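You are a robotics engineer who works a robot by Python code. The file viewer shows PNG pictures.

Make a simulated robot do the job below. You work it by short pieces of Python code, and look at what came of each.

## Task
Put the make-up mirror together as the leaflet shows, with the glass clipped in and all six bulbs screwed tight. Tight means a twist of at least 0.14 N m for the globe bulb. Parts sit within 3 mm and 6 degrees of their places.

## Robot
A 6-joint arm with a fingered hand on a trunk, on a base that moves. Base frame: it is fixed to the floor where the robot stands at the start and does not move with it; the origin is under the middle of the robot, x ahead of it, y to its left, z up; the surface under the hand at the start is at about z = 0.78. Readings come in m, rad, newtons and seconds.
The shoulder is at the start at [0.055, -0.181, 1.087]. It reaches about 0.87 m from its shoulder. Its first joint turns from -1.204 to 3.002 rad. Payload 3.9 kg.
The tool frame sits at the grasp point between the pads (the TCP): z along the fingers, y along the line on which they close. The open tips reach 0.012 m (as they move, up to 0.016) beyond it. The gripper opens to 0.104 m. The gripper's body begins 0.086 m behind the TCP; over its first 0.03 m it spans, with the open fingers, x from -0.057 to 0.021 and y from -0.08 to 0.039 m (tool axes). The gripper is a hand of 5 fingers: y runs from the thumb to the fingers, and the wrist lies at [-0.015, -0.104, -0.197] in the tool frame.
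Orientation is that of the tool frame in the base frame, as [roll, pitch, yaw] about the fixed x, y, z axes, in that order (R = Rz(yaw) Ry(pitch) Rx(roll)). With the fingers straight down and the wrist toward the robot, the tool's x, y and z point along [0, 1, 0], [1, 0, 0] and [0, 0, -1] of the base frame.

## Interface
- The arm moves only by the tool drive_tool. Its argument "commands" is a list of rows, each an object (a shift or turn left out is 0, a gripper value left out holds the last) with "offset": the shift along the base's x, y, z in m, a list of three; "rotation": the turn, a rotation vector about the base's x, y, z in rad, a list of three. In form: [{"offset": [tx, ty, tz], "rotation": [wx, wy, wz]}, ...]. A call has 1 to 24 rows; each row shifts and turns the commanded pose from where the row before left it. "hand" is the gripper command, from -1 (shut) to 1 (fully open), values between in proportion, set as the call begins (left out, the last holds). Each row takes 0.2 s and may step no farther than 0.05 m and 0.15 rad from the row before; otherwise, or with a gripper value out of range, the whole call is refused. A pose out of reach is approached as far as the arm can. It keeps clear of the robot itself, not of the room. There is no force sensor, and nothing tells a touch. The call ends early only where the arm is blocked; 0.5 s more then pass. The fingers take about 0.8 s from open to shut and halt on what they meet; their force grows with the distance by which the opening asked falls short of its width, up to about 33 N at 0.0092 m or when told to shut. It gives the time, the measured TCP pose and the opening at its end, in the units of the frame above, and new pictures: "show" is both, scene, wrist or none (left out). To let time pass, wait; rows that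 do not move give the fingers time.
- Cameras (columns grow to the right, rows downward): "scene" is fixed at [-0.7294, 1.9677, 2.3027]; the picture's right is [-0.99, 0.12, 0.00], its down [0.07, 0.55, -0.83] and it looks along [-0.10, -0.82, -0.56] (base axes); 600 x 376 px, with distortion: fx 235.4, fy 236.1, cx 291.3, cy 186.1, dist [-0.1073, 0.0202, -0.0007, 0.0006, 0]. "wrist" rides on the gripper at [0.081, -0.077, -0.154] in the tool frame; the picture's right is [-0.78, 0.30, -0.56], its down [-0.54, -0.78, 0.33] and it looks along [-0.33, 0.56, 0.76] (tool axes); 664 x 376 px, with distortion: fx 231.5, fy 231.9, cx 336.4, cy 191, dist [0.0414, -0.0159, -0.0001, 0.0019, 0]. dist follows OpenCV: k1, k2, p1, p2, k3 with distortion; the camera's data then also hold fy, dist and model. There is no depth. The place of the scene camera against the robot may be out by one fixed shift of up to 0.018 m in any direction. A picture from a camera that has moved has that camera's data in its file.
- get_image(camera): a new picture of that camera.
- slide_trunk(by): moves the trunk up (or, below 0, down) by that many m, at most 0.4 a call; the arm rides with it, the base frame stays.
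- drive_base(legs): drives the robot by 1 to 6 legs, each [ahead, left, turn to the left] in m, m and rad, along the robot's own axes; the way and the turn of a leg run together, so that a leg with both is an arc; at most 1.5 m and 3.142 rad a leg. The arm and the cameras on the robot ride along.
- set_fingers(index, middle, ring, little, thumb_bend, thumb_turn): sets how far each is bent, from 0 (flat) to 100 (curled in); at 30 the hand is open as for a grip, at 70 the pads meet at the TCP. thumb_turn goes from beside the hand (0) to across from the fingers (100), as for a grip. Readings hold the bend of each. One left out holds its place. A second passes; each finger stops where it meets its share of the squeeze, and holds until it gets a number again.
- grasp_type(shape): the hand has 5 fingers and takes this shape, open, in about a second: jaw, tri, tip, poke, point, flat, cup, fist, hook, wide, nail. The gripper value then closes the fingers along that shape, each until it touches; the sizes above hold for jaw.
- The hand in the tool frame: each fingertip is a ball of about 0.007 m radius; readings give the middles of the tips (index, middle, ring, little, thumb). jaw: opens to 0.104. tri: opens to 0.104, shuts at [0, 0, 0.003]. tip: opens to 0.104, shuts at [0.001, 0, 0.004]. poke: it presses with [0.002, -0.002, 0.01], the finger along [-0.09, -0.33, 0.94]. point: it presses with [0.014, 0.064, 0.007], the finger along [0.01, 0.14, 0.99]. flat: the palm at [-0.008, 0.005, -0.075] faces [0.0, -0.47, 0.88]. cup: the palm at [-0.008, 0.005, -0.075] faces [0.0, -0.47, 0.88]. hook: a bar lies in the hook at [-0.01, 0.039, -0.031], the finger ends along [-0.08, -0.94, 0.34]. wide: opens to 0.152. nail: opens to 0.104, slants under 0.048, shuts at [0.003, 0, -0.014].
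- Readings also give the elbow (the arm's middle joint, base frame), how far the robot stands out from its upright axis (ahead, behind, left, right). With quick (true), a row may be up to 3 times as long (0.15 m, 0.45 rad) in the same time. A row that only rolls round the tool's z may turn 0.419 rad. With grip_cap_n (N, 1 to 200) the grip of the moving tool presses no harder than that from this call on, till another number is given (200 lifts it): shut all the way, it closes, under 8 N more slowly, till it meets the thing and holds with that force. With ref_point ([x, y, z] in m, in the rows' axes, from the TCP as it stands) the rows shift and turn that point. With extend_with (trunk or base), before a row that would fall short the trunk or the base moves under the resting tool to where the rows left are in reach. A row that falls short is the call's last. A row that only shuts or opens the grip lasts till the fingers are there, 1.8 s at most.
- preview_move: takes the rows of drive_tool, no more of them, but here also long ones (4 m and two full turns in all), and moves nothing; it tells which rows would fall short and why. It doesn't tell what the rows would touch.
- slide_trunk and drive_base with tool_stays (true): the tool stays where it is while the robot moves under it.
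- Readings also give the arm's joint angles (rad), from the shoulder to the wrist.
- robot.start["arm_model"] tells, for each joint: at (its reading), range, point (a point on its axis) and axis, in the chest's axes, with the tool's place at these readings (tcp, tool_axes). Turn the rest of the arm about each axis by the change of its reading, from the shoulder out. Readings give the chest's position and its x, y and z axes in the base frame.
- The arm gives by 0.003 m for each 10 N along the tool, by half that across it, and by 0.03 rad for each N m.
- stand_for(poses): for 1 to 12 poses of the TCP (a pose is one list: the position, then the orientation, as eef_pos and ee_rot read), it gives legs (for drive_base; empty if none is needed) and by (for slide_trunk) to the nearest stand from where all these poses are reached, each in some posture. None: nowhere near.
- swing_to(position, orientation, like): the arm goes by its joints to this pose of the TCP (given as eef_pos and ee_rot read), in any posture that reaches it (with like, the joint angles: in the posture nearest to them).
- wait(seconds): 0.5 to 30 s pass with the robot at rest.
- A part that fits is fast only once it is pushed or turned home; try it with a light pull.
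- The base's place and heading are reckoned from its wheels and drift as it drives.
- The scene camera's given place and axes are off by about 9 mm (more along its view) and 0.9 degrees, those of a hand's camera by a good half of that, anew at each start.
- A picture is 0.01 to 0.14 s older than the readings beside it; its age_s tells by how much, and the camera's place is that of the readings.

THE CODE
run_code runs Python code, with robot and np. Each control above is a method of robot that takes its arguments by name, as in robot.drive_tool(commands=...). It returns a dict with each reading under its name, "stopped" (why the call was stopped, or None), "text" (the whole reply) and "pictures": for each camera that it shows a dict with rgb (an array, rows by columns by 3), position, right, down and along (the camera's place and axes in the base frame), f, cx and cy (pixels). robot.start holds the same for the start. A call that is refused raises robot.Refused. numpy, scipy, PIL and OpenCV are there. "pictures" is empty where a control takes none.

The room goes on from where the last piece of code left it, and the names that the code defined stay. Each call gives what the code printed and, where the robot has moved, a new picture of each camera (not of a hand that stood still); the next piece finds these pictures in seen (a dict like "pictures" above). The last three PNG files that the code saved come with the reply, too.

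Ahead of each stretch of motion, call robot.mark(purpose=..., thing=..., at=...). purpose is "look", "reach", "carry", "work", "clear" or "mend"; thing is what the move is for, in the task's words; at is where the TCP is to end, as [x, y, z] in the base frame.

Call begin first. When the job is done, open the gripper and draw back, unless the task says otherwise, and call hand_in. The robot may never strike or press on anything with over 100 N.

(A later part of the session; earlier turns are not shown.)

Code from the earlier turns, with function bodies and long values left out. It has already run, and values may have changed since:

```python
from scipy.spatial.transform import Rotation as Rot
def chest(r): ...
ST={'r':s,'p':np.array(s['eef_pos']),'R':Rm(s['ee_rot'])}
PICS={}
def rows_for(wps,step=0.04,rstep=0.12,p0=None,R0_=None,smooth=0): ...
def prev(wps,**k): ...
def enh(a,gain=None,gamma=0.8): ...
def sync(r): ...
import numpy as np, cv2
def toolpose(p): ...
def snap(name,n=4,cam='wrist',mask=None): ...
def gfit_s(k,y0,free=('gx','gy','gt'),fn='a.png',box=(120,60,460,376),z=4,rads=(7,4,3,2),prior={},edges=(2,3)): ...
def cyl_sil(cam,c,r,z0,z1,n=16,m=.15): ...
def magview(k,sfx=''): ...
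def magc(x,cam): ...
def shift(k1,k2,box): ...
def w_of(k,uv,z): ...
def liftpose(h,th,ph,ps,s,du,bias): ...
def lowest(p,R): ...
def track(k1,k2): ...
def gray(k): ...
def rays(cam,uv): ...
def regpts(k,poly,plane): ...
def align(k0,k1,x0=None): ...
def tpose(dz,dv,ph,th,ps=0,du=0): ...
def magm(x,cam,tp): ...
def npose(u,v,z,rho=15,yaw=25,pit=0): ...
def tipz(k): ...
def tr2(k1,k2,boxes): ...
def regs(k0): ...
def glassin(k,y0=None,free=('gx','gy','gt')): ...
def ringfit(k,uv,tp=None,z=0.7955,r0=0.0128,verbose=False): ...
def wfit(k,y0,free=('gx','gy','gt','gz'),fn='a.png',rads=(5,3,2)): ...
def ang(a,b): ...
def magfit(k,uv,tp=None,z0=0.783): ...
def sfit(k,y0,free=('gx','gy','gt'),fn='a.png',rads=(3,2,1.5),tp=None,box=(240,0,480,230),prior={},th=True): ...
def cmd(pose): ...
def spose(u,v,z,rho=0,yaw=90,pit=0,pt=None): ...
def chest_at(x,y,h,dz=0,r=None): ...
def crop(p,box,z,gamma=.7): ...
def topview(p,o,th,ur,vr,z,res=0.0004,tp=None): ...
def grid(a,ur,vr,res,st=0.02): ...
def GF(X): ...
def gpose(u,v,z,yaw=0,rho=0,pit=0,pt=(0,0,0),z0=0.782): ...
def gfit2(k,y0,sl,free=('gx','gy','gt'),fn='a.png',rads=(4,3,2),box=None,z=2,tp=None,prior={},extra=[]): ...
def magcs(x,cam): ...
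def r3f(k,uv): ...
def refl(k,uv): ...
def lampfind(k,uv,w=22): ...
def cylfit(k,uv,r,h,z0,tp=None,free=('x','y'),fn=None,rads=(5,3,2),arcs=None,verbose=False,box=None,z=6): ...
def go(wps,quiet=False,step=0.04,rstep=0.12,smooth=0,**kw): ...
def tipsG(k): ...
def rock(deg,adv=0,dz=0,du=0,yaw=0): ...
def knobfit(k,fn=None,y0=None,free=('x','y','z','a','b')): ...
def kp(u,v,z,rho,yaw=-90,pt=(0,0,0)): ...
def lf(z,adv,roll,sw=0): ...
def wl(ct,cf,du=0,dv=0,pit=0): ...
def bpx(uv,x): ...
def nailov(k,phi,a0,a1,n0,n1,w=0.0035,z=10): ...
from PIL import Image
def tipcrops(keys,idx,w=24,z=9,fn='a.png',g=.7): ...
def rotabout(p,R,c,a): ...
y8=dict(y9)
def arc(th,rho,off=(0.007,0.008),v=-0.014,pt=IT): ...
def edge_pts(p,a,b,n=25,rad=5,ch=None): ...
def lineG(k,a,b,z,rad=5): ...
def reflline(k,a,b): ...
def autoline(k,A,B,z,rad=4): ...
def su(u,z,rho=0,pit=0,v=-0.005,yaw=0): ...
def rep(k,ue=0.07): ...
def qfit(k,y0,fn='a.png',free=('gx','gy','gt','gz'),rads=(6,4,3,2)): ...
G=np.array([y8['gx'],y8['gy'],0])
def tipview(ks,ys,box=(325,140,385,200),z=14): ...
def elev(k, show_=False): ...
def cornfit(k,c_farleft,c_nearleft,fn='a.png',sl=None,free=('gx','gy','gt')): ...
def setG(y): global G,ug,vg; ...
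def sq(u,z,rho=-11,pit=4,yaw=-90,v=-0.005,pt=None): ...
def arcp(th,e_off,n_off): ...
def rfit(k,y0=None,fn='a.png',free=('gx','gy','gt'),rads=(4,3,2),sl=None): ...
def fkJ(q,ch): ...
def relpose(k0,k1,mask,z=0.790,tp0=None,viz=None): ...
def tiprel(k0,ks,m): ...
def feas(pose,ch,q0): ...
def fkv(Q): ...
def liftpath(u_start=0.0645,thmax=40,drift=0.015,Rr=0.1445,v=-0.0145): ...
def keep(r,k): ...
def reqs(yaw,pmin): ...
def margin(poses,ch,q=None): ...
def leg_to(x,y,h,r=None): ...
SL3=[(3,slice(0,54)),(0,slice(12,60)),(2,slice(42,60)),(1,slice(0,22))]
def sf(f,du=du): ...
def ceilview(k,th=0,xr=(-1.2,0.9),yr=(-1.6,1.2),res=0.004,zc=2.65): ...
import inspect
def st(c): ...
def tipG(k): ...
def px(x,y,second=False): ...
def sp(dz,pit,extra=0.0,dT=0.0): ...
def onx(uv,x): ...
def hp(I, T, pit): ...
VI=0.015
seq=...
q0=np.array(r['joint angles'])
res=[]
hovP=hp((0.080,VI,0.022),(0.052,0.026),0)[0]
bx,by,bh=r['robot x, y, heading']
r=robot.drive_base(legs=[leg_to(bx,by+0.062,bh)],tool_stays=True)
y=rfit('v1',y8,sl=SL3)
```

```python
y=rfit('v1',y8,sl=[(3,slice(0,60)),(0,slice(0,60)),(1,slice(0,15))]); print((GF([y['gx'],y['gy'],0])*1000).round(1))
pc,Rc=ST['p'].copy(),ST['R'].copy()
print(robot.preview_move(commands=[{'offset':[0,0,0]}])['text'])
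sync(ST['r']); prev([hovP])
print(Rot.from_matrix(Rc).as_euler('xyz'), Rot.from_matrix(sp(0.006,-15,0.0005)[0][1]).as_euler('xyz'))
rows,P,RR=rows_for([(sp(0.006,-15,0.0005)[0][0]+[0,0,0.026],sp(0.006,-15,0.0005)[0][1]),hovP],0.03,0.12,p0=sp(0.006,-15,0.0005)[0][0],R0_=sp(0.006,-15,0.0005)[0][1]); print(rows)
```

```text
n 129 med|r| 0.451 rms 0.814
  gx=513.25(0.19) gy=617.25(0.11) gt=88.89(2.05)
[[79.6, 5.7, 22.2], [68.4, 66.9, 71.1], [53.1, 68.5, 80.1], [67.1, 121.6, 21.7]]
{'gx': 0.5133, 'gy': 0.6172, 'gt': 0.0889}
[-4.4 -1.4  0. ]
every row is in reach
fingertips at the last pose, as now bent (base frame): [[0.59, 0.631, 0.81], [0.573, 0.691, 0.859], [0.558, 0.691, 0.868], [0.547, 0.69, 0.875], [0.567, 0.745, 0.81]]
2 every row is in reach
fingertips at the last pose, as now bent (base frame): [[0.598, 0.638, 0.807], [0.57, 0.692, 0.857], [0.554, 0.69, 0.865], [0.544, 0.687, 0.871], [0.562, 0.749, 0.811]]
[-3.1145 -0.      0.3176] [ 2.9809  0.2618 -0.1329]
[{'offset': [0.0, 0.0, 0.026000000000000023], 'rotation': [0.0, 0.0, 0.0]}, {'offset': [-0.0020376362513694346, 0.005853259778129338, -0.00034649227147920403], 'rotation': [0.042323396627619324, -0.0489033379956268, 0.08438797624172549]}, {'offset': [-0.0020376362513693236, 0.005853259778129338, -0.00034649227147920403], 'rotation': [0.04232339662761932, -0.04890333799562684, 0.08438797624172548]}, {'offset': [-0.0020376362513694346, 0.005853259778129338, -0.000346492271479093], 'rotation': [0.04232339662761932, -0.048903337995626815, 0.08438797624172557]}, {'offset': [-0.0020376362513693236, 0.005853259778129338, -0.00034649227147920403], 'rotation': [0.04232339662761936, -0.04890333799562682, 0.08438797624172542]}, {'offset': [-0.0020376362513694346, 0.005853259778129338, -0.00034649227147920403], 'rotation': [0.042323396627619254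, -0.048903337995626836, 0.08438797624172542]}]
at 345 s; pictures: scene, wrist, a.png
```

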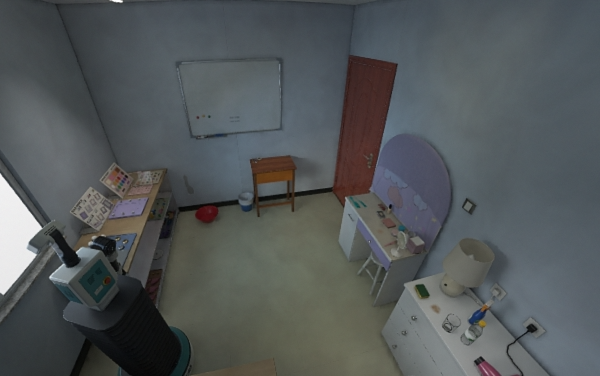

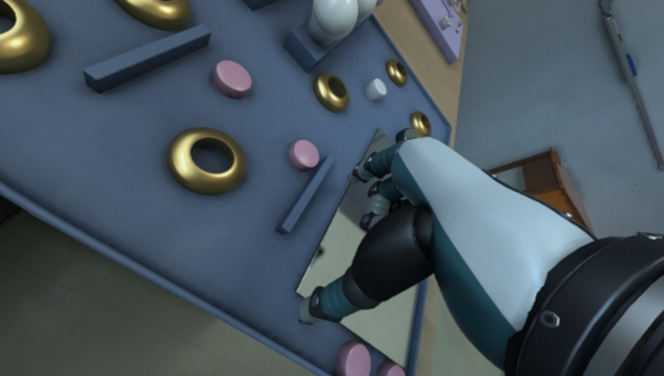

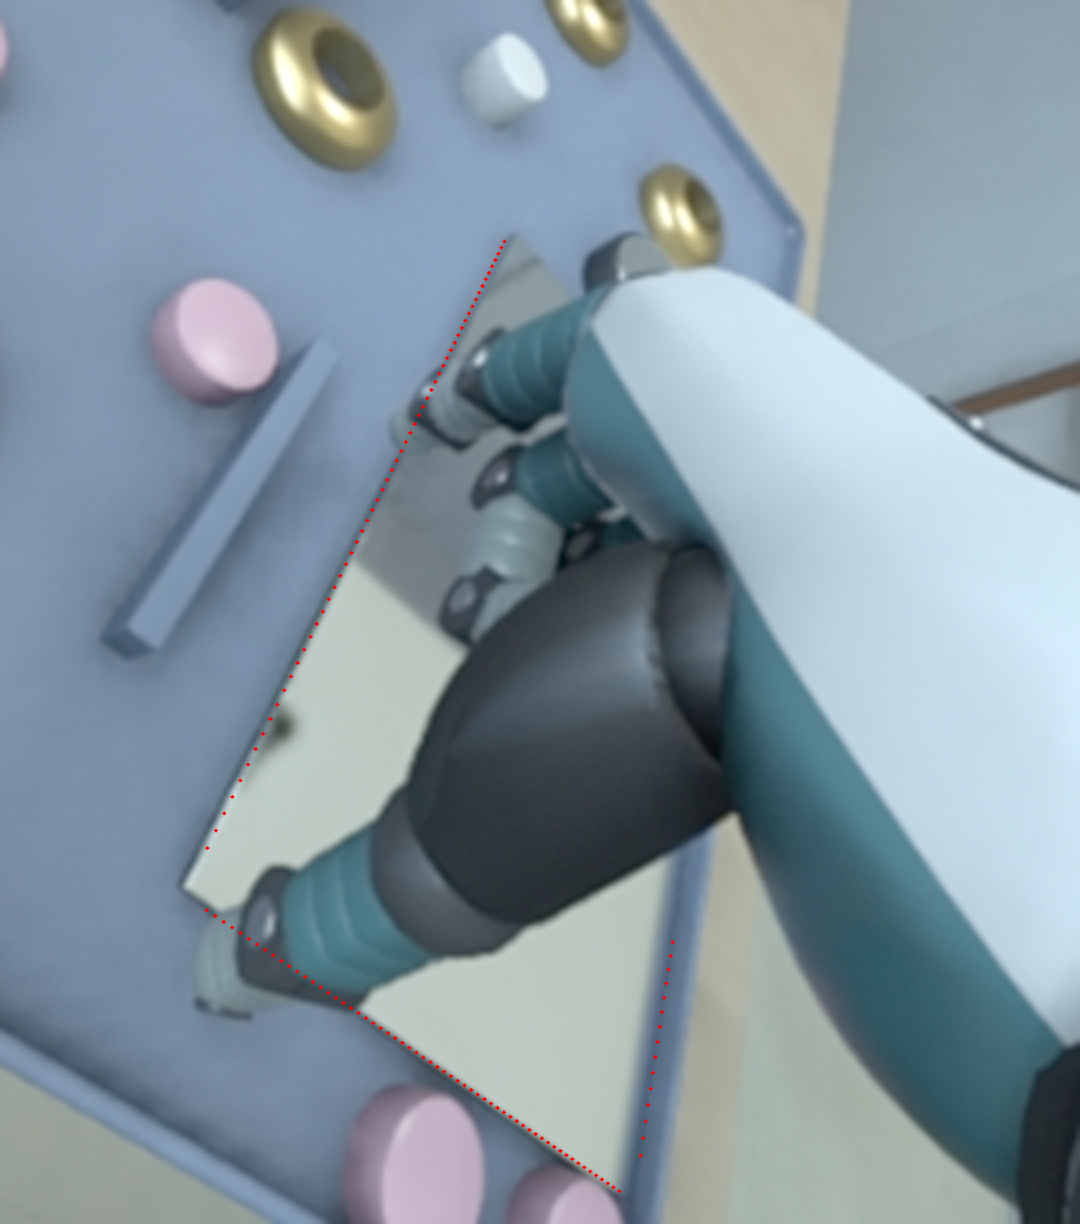

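```python
_go=go
def go(wps,**kw):
    r=_go(wps,**kw); t=r['text']; a=t.split('time:')[0].strip(); b=t.split('chest axes')[-1].split('\n',1)
    if a: print('TEXT>',a)
    if len(b)>1 and b[1].strip(): print('TEXT>>',b[1].strip()[:300])
    return r
setG(dict(gx=0.5138,gy=0.6172,gt=0.085)); OFF=np.array([0.002,-0.0005,-0.001])
low=hp((0.082,VI,0.0145),(0.050,0.0175),0)[0]
robot.mark(purpose='mend',thing='glass',at=[float(a) for a in low[0]])
r=go([low],step=0.03,rstep=0.1)
snap('v2'); y=rfit('v2',y8,sl=[(3,slice(0,60)),(0,slice(0,60)),(1,slice(0,15))]); print((GF([y['gx'],y['gy'],0])*1000).round(1)); print(tipG('v2'))
```

```text
t 346.0 pos [0.5732, 0.6939, 0.8028] rot [-3.123, -0.002, 0.355] gap 0.0902 q [0.099, 0.091, 0.0, 1.513, -0.426, -1.237, 0.997] stopped None
  err mm [ 1.4  0.1 -0.1] rad [ 0.001 -0.002 -0.005]
v2 4 tcp [0.5753 0.6945 0.8014] err mm [ 3.4507  0.6513 -1.4916] rot err [ 0.006  -0.0057 -0.0063]
n 113 med|r| 0.256 rms 0.917
  gx=515.45(0.14) gy=618.22(0.07) gt=78.24(1.60)
[[81.1, 15.7, 11.3], [56.0, 71.4, 61.7], [39.9, 69.9, 69.4], [49.4, 127.9, 14.9]]
{'gx': 0.5155, 'gy': 0.6182, 'gt': 0.0782}
[1.7 0.9 0. ]
[array([83. , 16.1, 14.6]), array([ 52. , 128.4,  18.2])]
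at 348 s; pictures: scene, wrist, a.png
```

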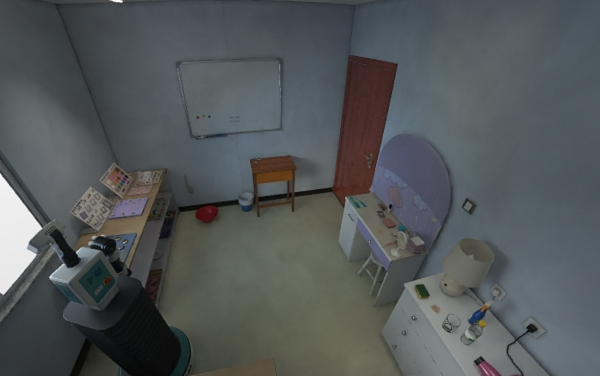

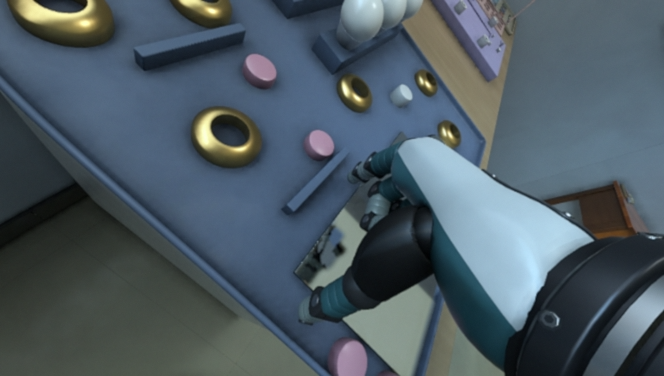

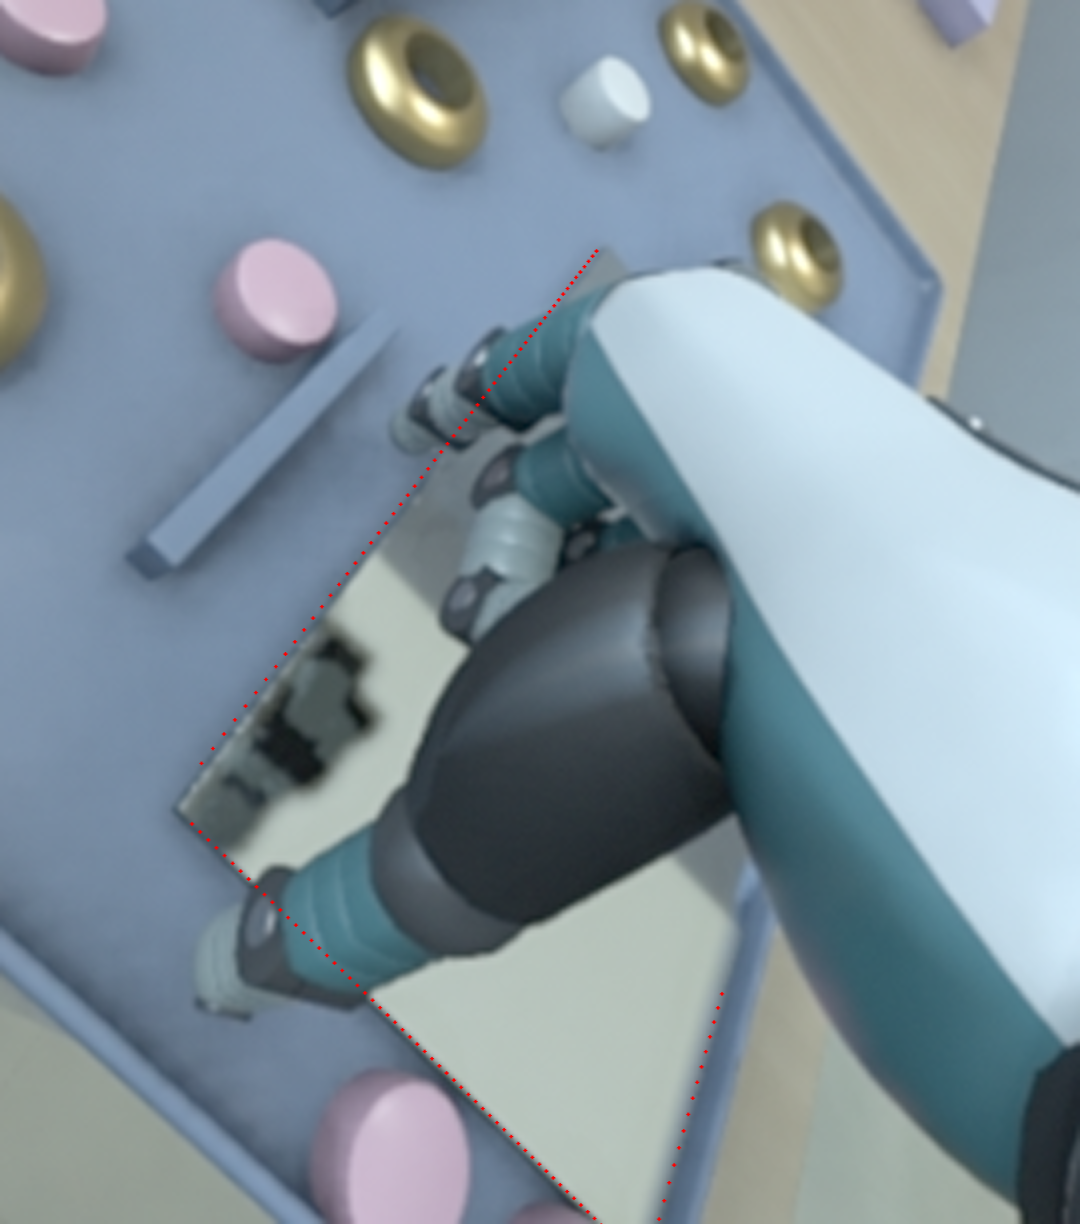

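```python
setG(dict(gx=0.5145,gy=0.6182,gt=0.080)); OFF=np.array([0.0034,0.0006,-0.0015]); VI=0.0165
A=hp((0.0795,VI,-0.011),(0.050,-0.009),0); B=hp((0.065,VI,-0.011),(0.050,-0.009),0); print(A[1:],B[1:])
robot.mark(purpose='mend',thing='glass',at=[float(a) for a in B[0][0]])
r=go([A[0]+(0.009,0.1),B[0]+(0.004,0.05)])
def look(k,fit=True):
    snap(k); r=PICS[k]['r']; print('ft',(np.array(r['fingertips'])[[0,4]]*1000).round(1).tolist(),'tips',[a.tolist() for a in tipG(k)])
    a=crop(PICS[k],(250,90,520,376),4); Image.fromarray(a).save('a.png')
look('v3'); y=rfit('v3',y8,sl=[(3,slice(0,60)),(0,slice(0,60)),(1,slice(0,15))],fn='b.png'); print((GF([y['gx'],y['gy'],0])*1000).round(1))
```

```text
(array([ -0.5827, -75.5207]), array([ 0.05  ,  0.1307, -0.009 ])) (array([ -0.5827, -82.696 ]), array([ 0.05  ,  0.1335, -0.009 ]))
t 350.2 pos [0.568, 0.6939, 0.7909] rot [-3.136, -0.009, 0.226] gap 0.0894 q [0.115, 0.072, 0.0, 1.431, -0.503, -1.234, 1.154] stopped None
  err mm [ 5.4 -2.1 13.5] rad [-0.003 -0.01   0.019]
v3 4 tcp [0.5732 0.6933 0.7905] err mm [10.608  -2.7036 13.1539] rot err [-0.0025 -0.0213  0.0185]
ft [[2.0, 61.9, 1.3], [-4.3, -59.3, 0.9]] tips [[75.6, 9.2, 5.6], [51.7, 128.2, 6.2]]
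n 124 med|r| 0.381 rms 0.729
  gx=514.09(0.14) gy=617.85(0.10) gt=85.33(1.59)
[[76.0, 9.1, 2.3], [55.1, 72.2, 50.7], [38.9, 73.0, 58.2], [52.8, 128.2, 2.9]]
{'gx': 0.5141, 'gy': 0.6178, 'gt': 0.0853}
[-0.4 -0.3  0. ]
at 354 s; pictures: scene, wrist, a.png, b.png
```

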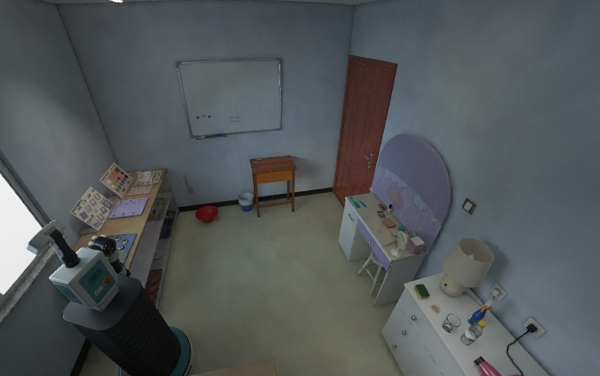

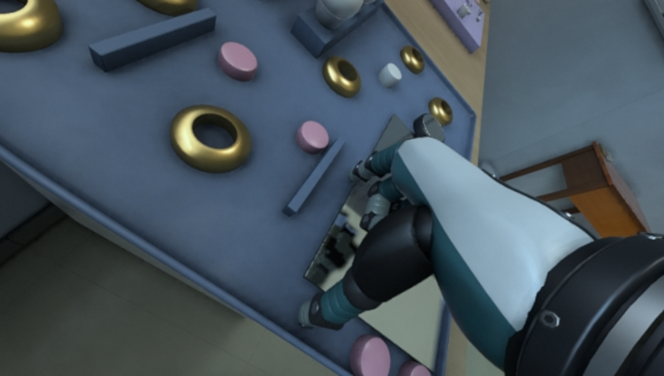

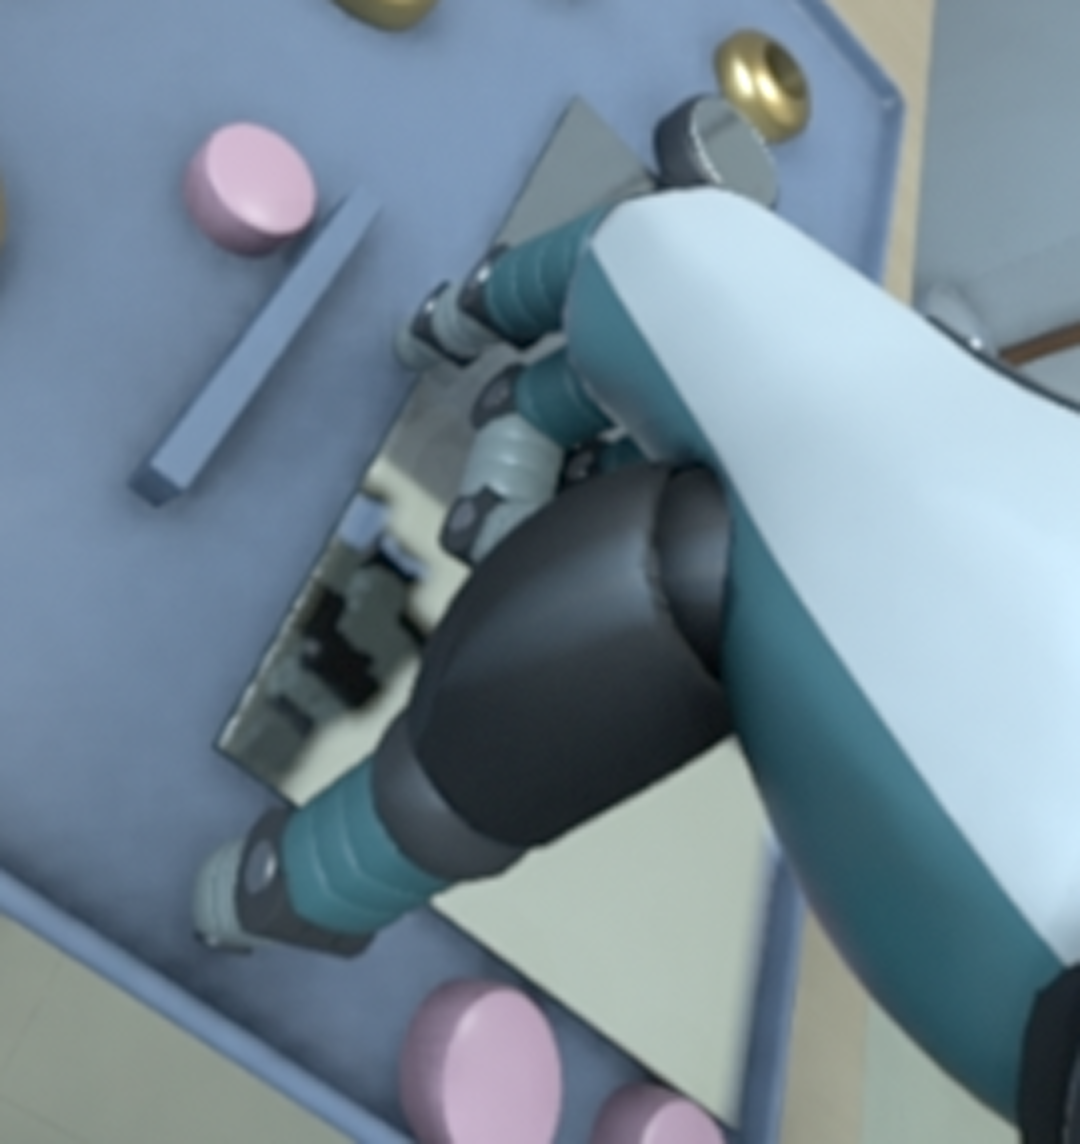

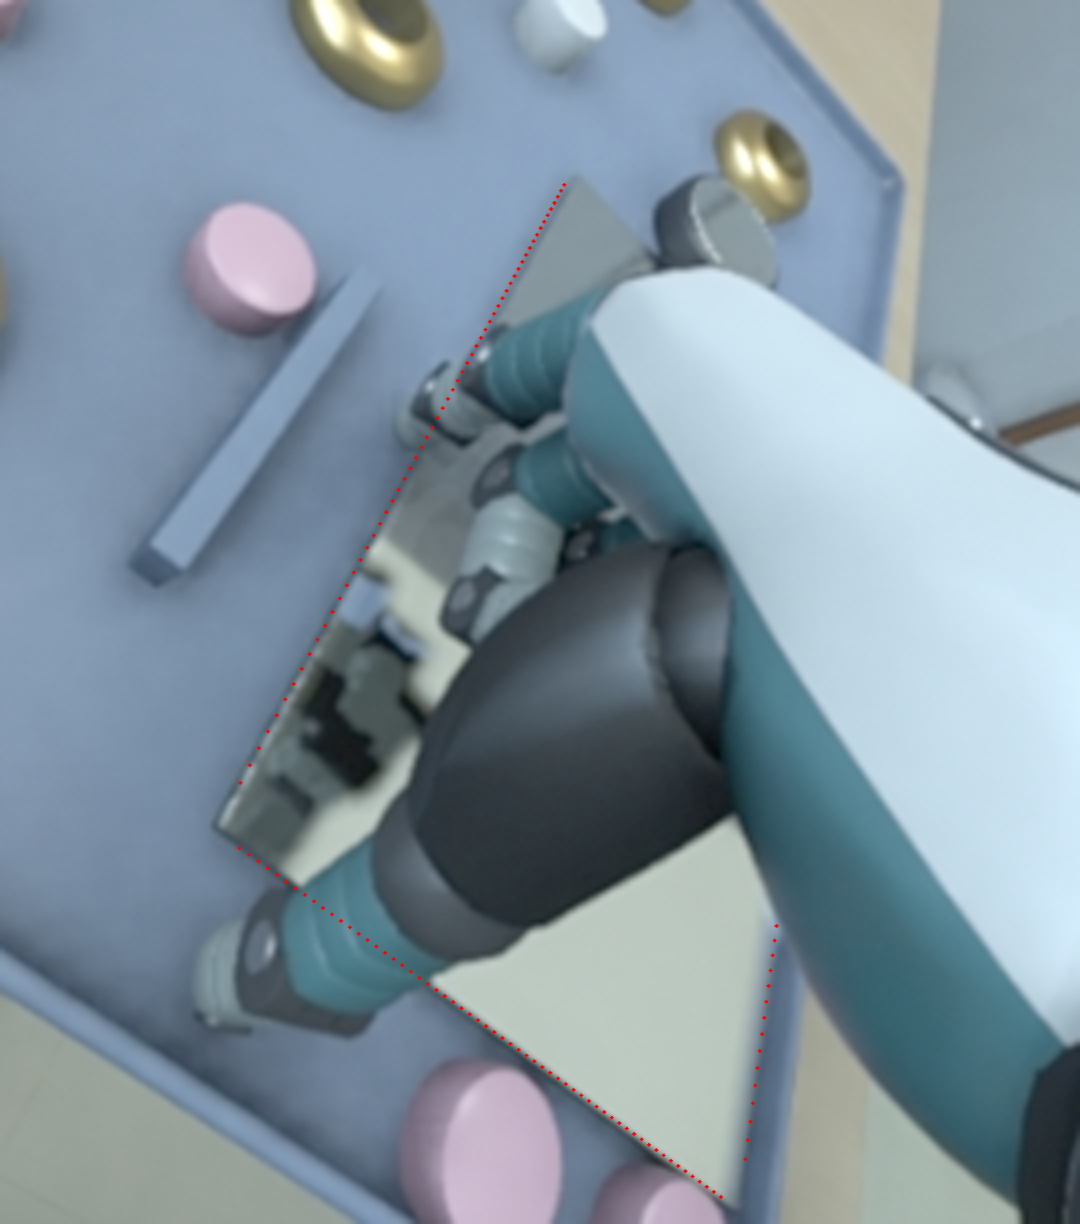

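```python
C=hp((0.064,0.0112,-0.004),(0.050,-0.009),0); print(C[1:])
r=go([C[0]+(0.003,0.03)])
look('v4')
def tilt(k,a,b):
    c,el,az=reflline(k,a,b); return el,az
cs=[ceilview(k,xr=(-2.6,0.4),yr=(-1.6,1.0),res=0.006) for k in ('v3','v4')]
Image.fromarray(enh(np.hstack(cs),gamma=0.9)).save('b.png')
```

```text
(array([  2.8169, -83.1802]), array([ 0.05  ,  0.1283, -0.009 ]))
t 356.5 pos [0.5704, 0.6907, 0.7916] rot [3.113, -0.013, 0.225] gap 0.0885 q [0.108, 0.063, 0.0, 1.428, -0.548, -1.213, 1.176] stopped None
  err mm [ 7.9 -0.1 10.7] rad [ 0.023 -0.008  0.026]
v4 5 tcp [0.5718 0.6915 0.7912] err mm [ 9.3205  0.6574 10.2698] rot err [ 0.0252 -0.0115  0.0228]
ft [[-1.3, 53.2, 3.7], [-1.2, -63.6, -0.7]] tips [[69.3, 15.5, 5.4], [52.9, 131.2, 6.7]]
at 359 s; pictures: scene, wrist, a.png, b.png
```

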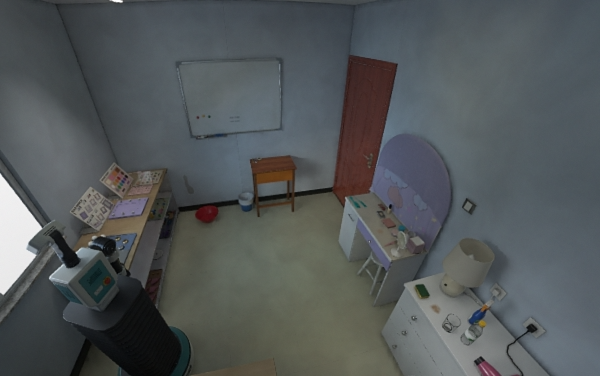

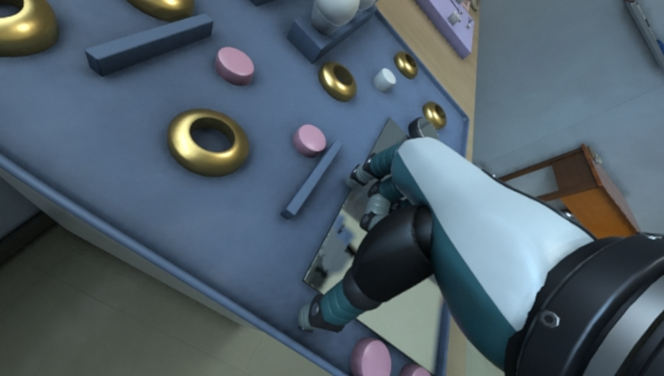

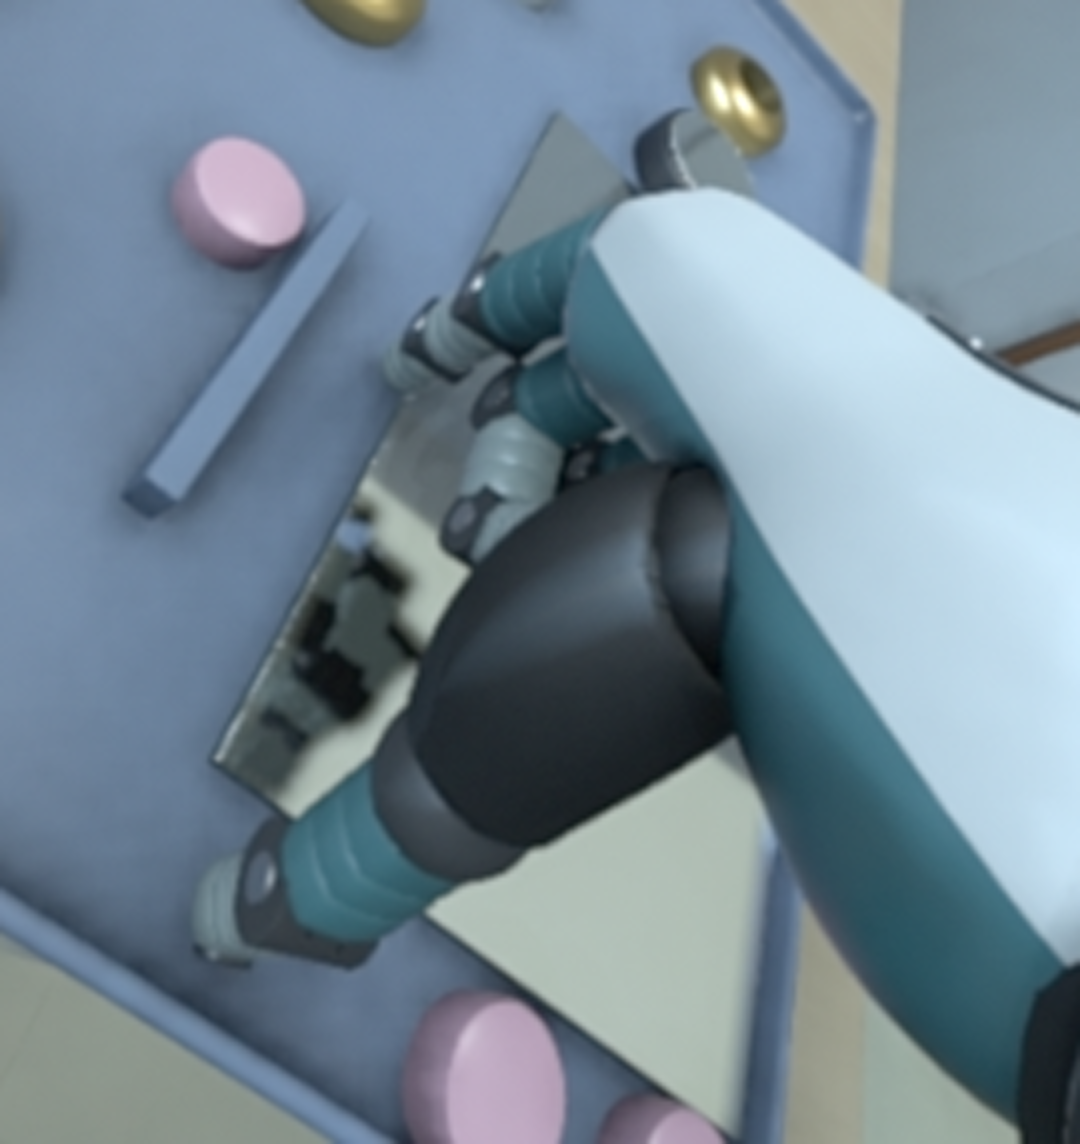

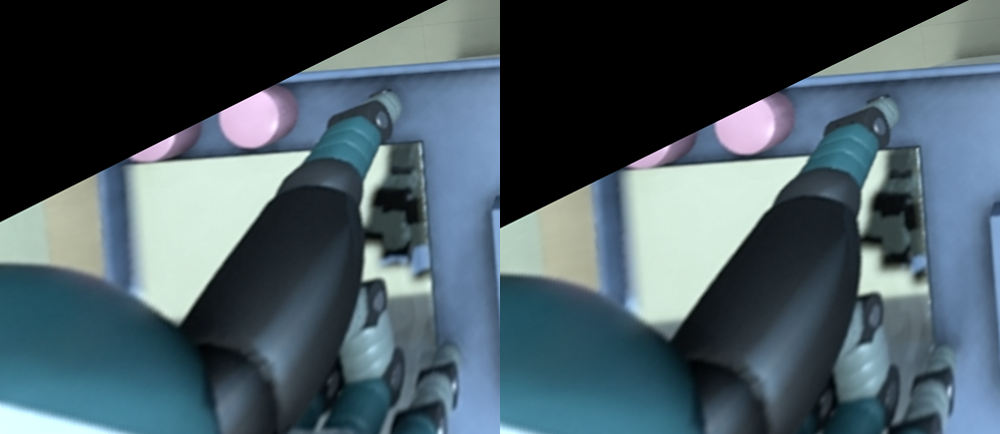

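```python
SL4=[(3,slice(0,60)),(0,slice(0,60)),(1,slice(0,15))]
y=rfit('v4',y8,sl=SL4,fn=None); print((GF([y['gx'],y['gy'],0])*1000).round(1))
D=hp((0.0645,0.0172,-0.003),(0.0505,-0.009),0); print(D[1:])
r=go([D[0]+(0.003,0.03)])
look('v5'); y=rfit('v5',y8,sl=SL4,fn=None); print((GF([y['gx'],y['gy'],0])*1000).round(1))
```

```text
n 129 med|r| 0.144 rms 0.819
  gx=512.92(0.10) gy=618.12(0.07) gt=78.12(1.22)
[[70.8, 15.6, 2.1], [54.2, 72.1, 51.2], [37.9, 73.0, 58.7], [54.2, 131.3, 3.4]]
{'gx': 0.5129, 'gy': 0.6181, 'gt': 0.0781}
[-1.6  0.   0. ]
(array([  3.303 , -83.1774]), array([ 0.0505,  0.1342, -0.009 ]))
t 361.5 pos [0.5691, 0.6935, 0.7944] rot [3.107, -0.02, 0.226] gap 0.087 q [0.098, 0.056, 0.0, 1.445, -0.559, -1.21, 1.178] stopped None
  err mm [ 6.6 -3.3 12.9] rad [ 0.027 -0.015  0.027]
v5 4 tcp [0.573  0.6937 0.7924] err mm [10.4694 -3.1638 10.9778] rot err [ 0.0264 -0.0177  0.0272]
ft [[0.1, 51.8, 3.8], [-1.0, -59.8, 0.0]] tips [[72.0, 19.2, 7.0], [54.7, 129.5, 6.8]]
n 122 med|r| 0.279 rms 0.782
  gx=513.89(0.13) gy=617.37(0.10) gt=86.89(1.48)
[[72.9, 19.5, 3.7], [54.9, 74.8, 52.4], [38.6, 75.9, 59.7], [56.3, 129.9, 3.5]]
{'gx': 0.5139, 'gy': 0.6174, 'gt': 0.0869}
[-0.7 -0.8  0. ]
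at 364 s; pictures: scene, wrist, a.png
```

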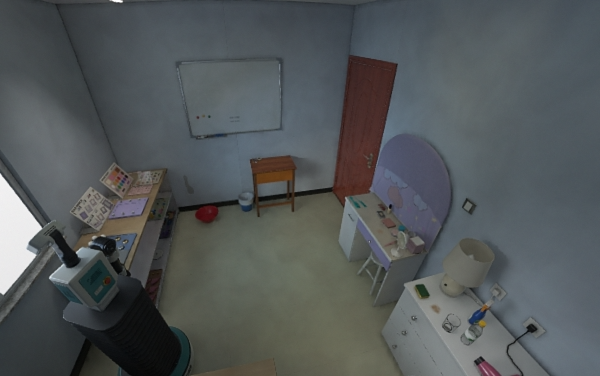

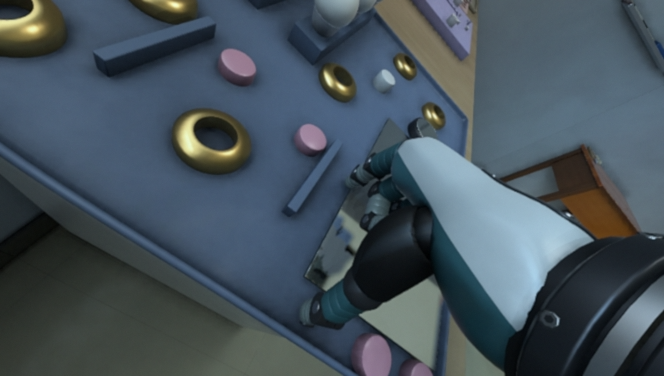

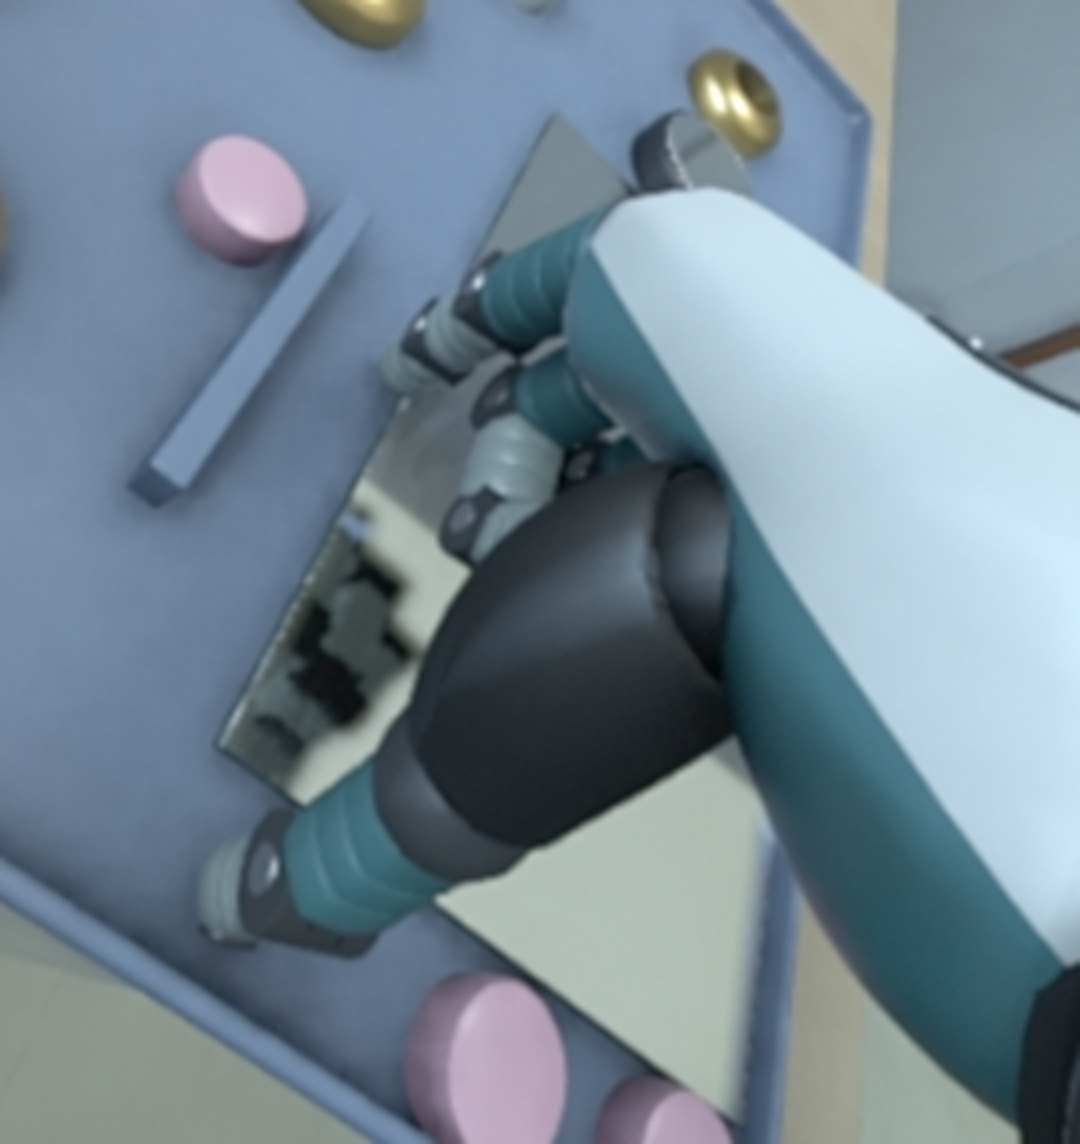

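```python
for k,p in PICS.items():
    r=p.get('r',{})
    if r.get('shape')=='tip' and 'fingertips' in r:
        ft=(np.array(r['fingertips'])[[0,4]]*1000).round(1)
        print(k,r['time'],r['finger_gap'],[int(r['bend'][i]) for i in (0,4,5)],ft.tolist(),round(ft[0,1]-ft[1,1]-15,1))
ims=[]
for k in ('t5','t9','u1','v2','v3','v4','v5','t6'):
    a=crop(PICS[k],(285,140,405,340),3.2).copy(); cv2.putText(a,k,(5,25),0,0.9,(255,255,0),2)
    for x in range(0,a.shape[1],64): a[::4,x]=(255,0,0)
    for x in range(0,a.shape[0],64): a[x,::4]=(255,0,0)
    ims.append(a)
Image.fromarray(np.vstack([np.hstack(ims[:4]),np.hstack(ims[4:])])).save('a.png')
```

```text
q7 266.8 0.1023 [30, 30, 97] [[-0.2, 58.1, 2.9], [-0.9, -58.8, 1.9]] 101.9
q8 268.6 0.1037 [28, 30, 97] [[0.9, 60.3, 1.5], [-0.9, -58.8, 1.9]] 104.1
q9 270.1 0.1021 [30, 30, 97] [[-0.2, 58.3, 2.3], [-0.9, -58.8, 1.9]] 102.1
q10 272.0 0.0977 [35, 30, 97] [[0.3, 51.2, 4.0], [-0.9, -58.8, 1.9]] 95.0
q11 274.6 0.0986 [31, 33, 97] [[-0.1, 57.6, 2.1], [-0.9, -58.8, 1.9]] 101.4
r1 279.5 0.0986 [31, 33, 97] [[-0.1, 57.6, 2.1], [-0.9, -58.8, 1.9]] 101.4
r2 280.5 0.0988 [31, 33, 97] [[1.1, 58.1, 2.8], [-0.9, -58.8, 1.9]] 101.9
r3 282.2 0.0969 [32, 30, 97] [[1.0, 57.1, 1.9], [-0.9, -58.8, 1.9]] 100.9
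r4 286.8 0.104 [28, 30, 97] [[0.2, 62.1, 1.2], [-0.9, -58.8, 1.9]] 105.9
r5 289.2 0.0928 [31, 33, 97] [[0.0, 58.3, 2.0], [-0.9, -58.8, 1.9]] 102.1
s_r5 289.2 0.0928 [31, 33, 97] [[0.0, 58.3, 2.0], [-0.9, -58.8, 1.9]] 102.1
r6 299.4 0.0929 [31, 33, 97] [[1.4, 57.5, 2.4], [-0.9, -58.8, 1.9]] 101.3
r7 302.5 0.0962 [33, 30, 97] [[0.9, 57.7, 2.9], [-0.9, -58.8, 1.9]] 101.5
r8 304.0 0.0971 [27, 30, 97] [[0.0, 63.8, -0.3], [-0.9, -58.8, 1.9]] 107.6
r9 309.3 0.0989 [30, 33, 97] [[0.7, 57.9, 2.5], [-0.9, -58.8, 1.9]] 101.7
r10 309.3 0.0989 [30, 33, 97] [[0.7, 57.9, 2.5], [-0.9, -58.8, 1.9]] 101.7
t1 317.8 0.0989 [30, 33, 97] [[0.7, 57.9, 2.5], [-0.9, -58.8, 1.9]] 101.7
t2 319.3 0.1023 [31, 33, 97] [[1.6, 56.8, 2.4], [-0.9, -58.8, 1.9]] 100.6
t3 321.4 0.1039 [26, 30, 97] [[2.4, 63.1, 1.2], [-0.9, -58.8, 1.9]] 106.9
t4 323.3 0.0999 [33, 30, 97] [[-2.2, 54.3, 3.4], [2.3, -63.2, -0.2]] 102.5
t5 325.6 0.0987 [30, 33, 97] [[1.5, 57.6, 3.5], [0.1, -59.7, 1.9]] 102.3
t6 327.9 0.099 [26, 33, 97] [[1.1, 64.7, 0.2], [0.1, -59.7, 1.9]] 109.4
t7 329.0 0.1011 [32, 25, 98] [[-0.4, 56.4, 2.5], [-0.1, -63.8, -0.4]] 105.2
t8 329.7 0.0996 [33, 30, 98] [[-1.1, 53.4, 3.5], [-2.9, -64.1, -0.6]] 102.5
t9 330.4 0.0997 [33, 27, 98] [[-1.2, 54.2, 4.7], [-1.1, -63.4, -0.1]] 102.6
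u1 331.5 0.0972 [31, 30, 99] [[-0.2, 57.8, 2.0], [-3.3, -63.4, 0.4]] 106.2
v1 339.6 0.0902 [31, 35, 97] [[-0.2, 57.8, 2.0], [-0.2, -58.8, 1.0]] 101.6
v2 346.0 0.0902 [31, 35, 97] [[-0.2, 57.8, 2.0], [-0.2, -58.8, 1.0]] 101.6
v3 350.2 0.0894 [29, 35, 100] [[2.0, 61.9, 1.3], [-4.3, -59.3, 0.9]] 106.2
v4 356.5 0.0885 [34, 38, 98] [[-1.3, 53.2, 3.7], [-1.2, -63.6, -0.7]] 101.8
v5 361.5 0.087 [35, 38, 98] [[0.1, 51.8, 3.8], [-1.0, -59.8, 0.0]] 96.6
at 364 s; pictures: a.png
```

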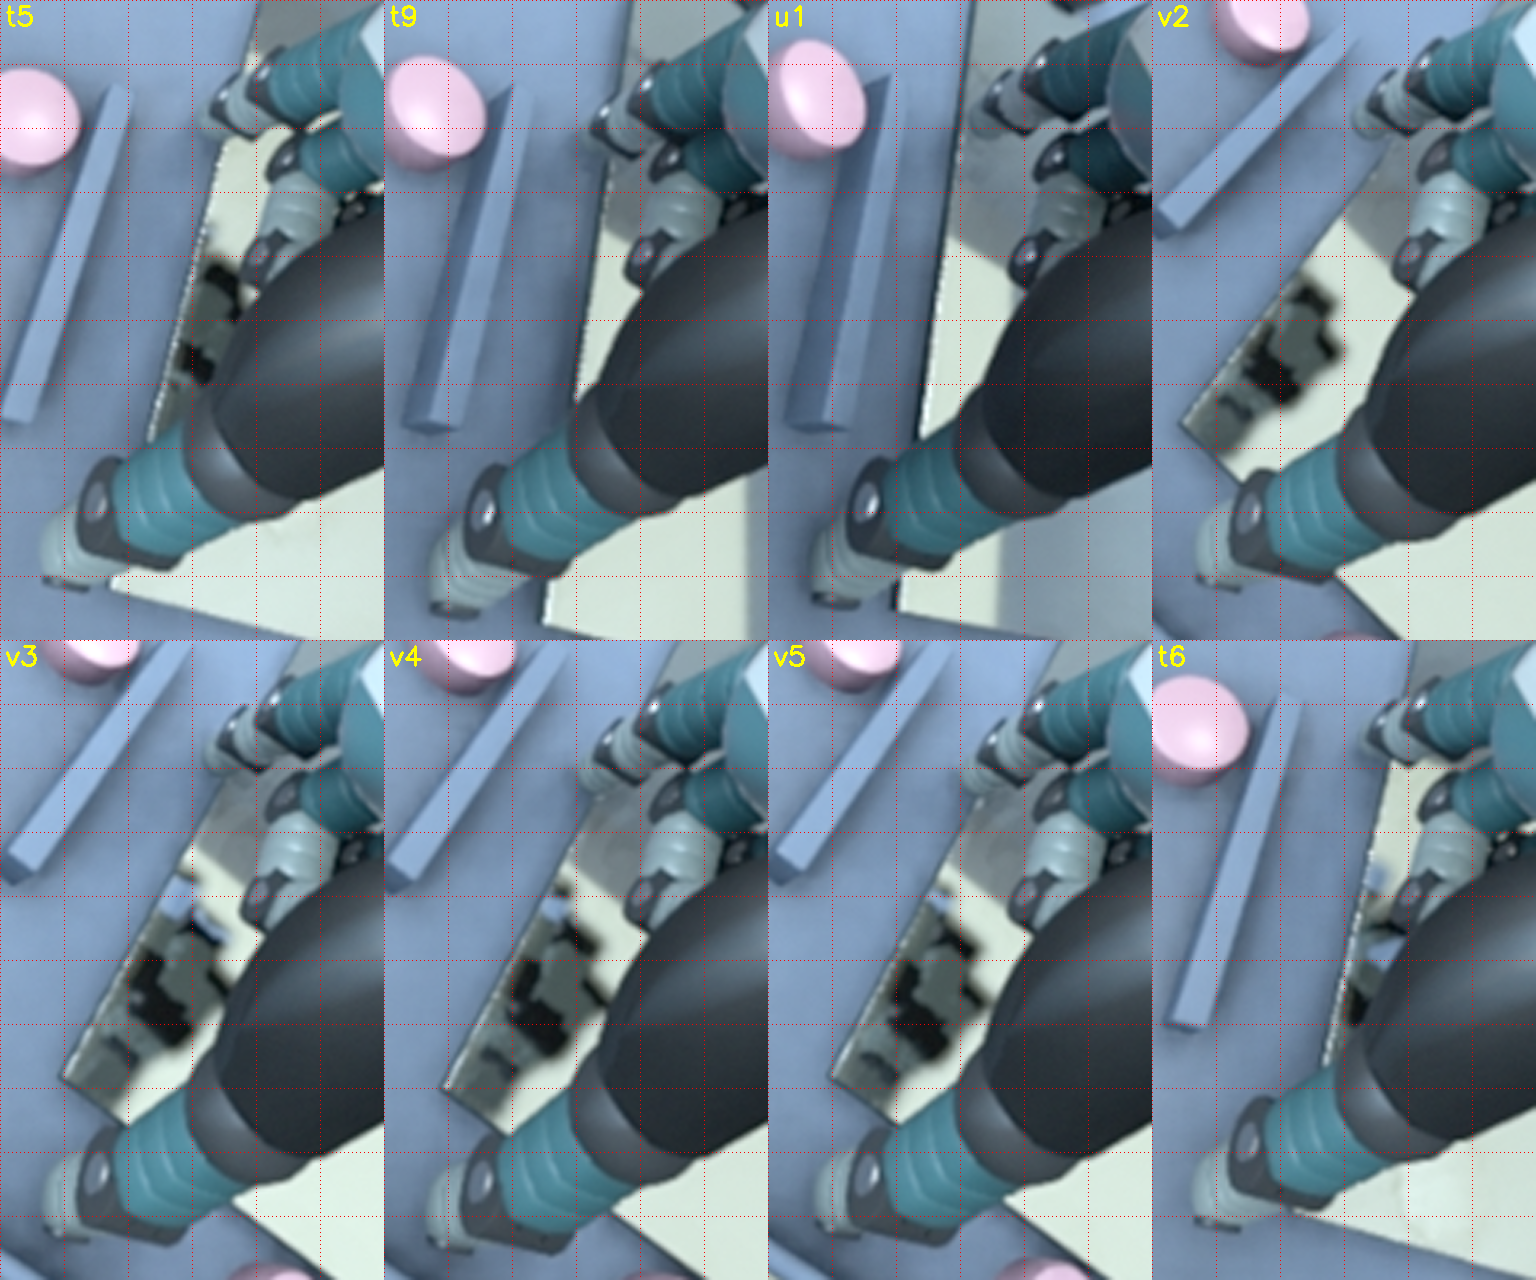

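```python
E0=hp((0.0645,0.0148,-0.003),(0.0505,-0.009),0); E=hp((0.0645,0.0146,0.003),(0.051,-0.009),-4); print(E[1:])
r=go([E0[0]+(0.003,0.03),E[0]+(0.002,0.03)])
look('v6')
def tv(ks,z=0.7868):
    ims=[grid(topview(PICS[k],G,y8['gt'],(-0.09,0.13),(-0.14,0.16),z,res=0.0005),(-0.09,0.13),(-0.14,0.16),0.0005) for k in ks]
    Image.fromarray(np.hstack(ims)).save('b.png')
tv(('v5','v6'))
```

```text
(array([  6.2394, -83.8059]), array([ 0.051 ,  0.1312, -0.009 ]))
t 366.9 pos [0.565, 0.6941, 0.7966] rot [3.065, 0.057, 0.201] gap 0.0882 q [0.126, 0.026, 0.0, 1.395, -0.663, -1.25, 1.187] stopped None
  err mm [ 1.9 -0.1 12.1] rad [ 0.034 -0.006  0.011]
v6 4 tcp [0.569  0.6933 0.7939] err mm [ 5.8946 -0.8608  9.4439] rot err [ 0.0352 -0.0113  0.0035]
ft [[-3.7, 48.3, 3.8], [1.3, -59.8, -0.2]] tips [[62.2, 22.0, 10.5], [54.7, 129.9, 6.0]]
at 369 s; pictures: scene, wrist, a.png, b.png
```

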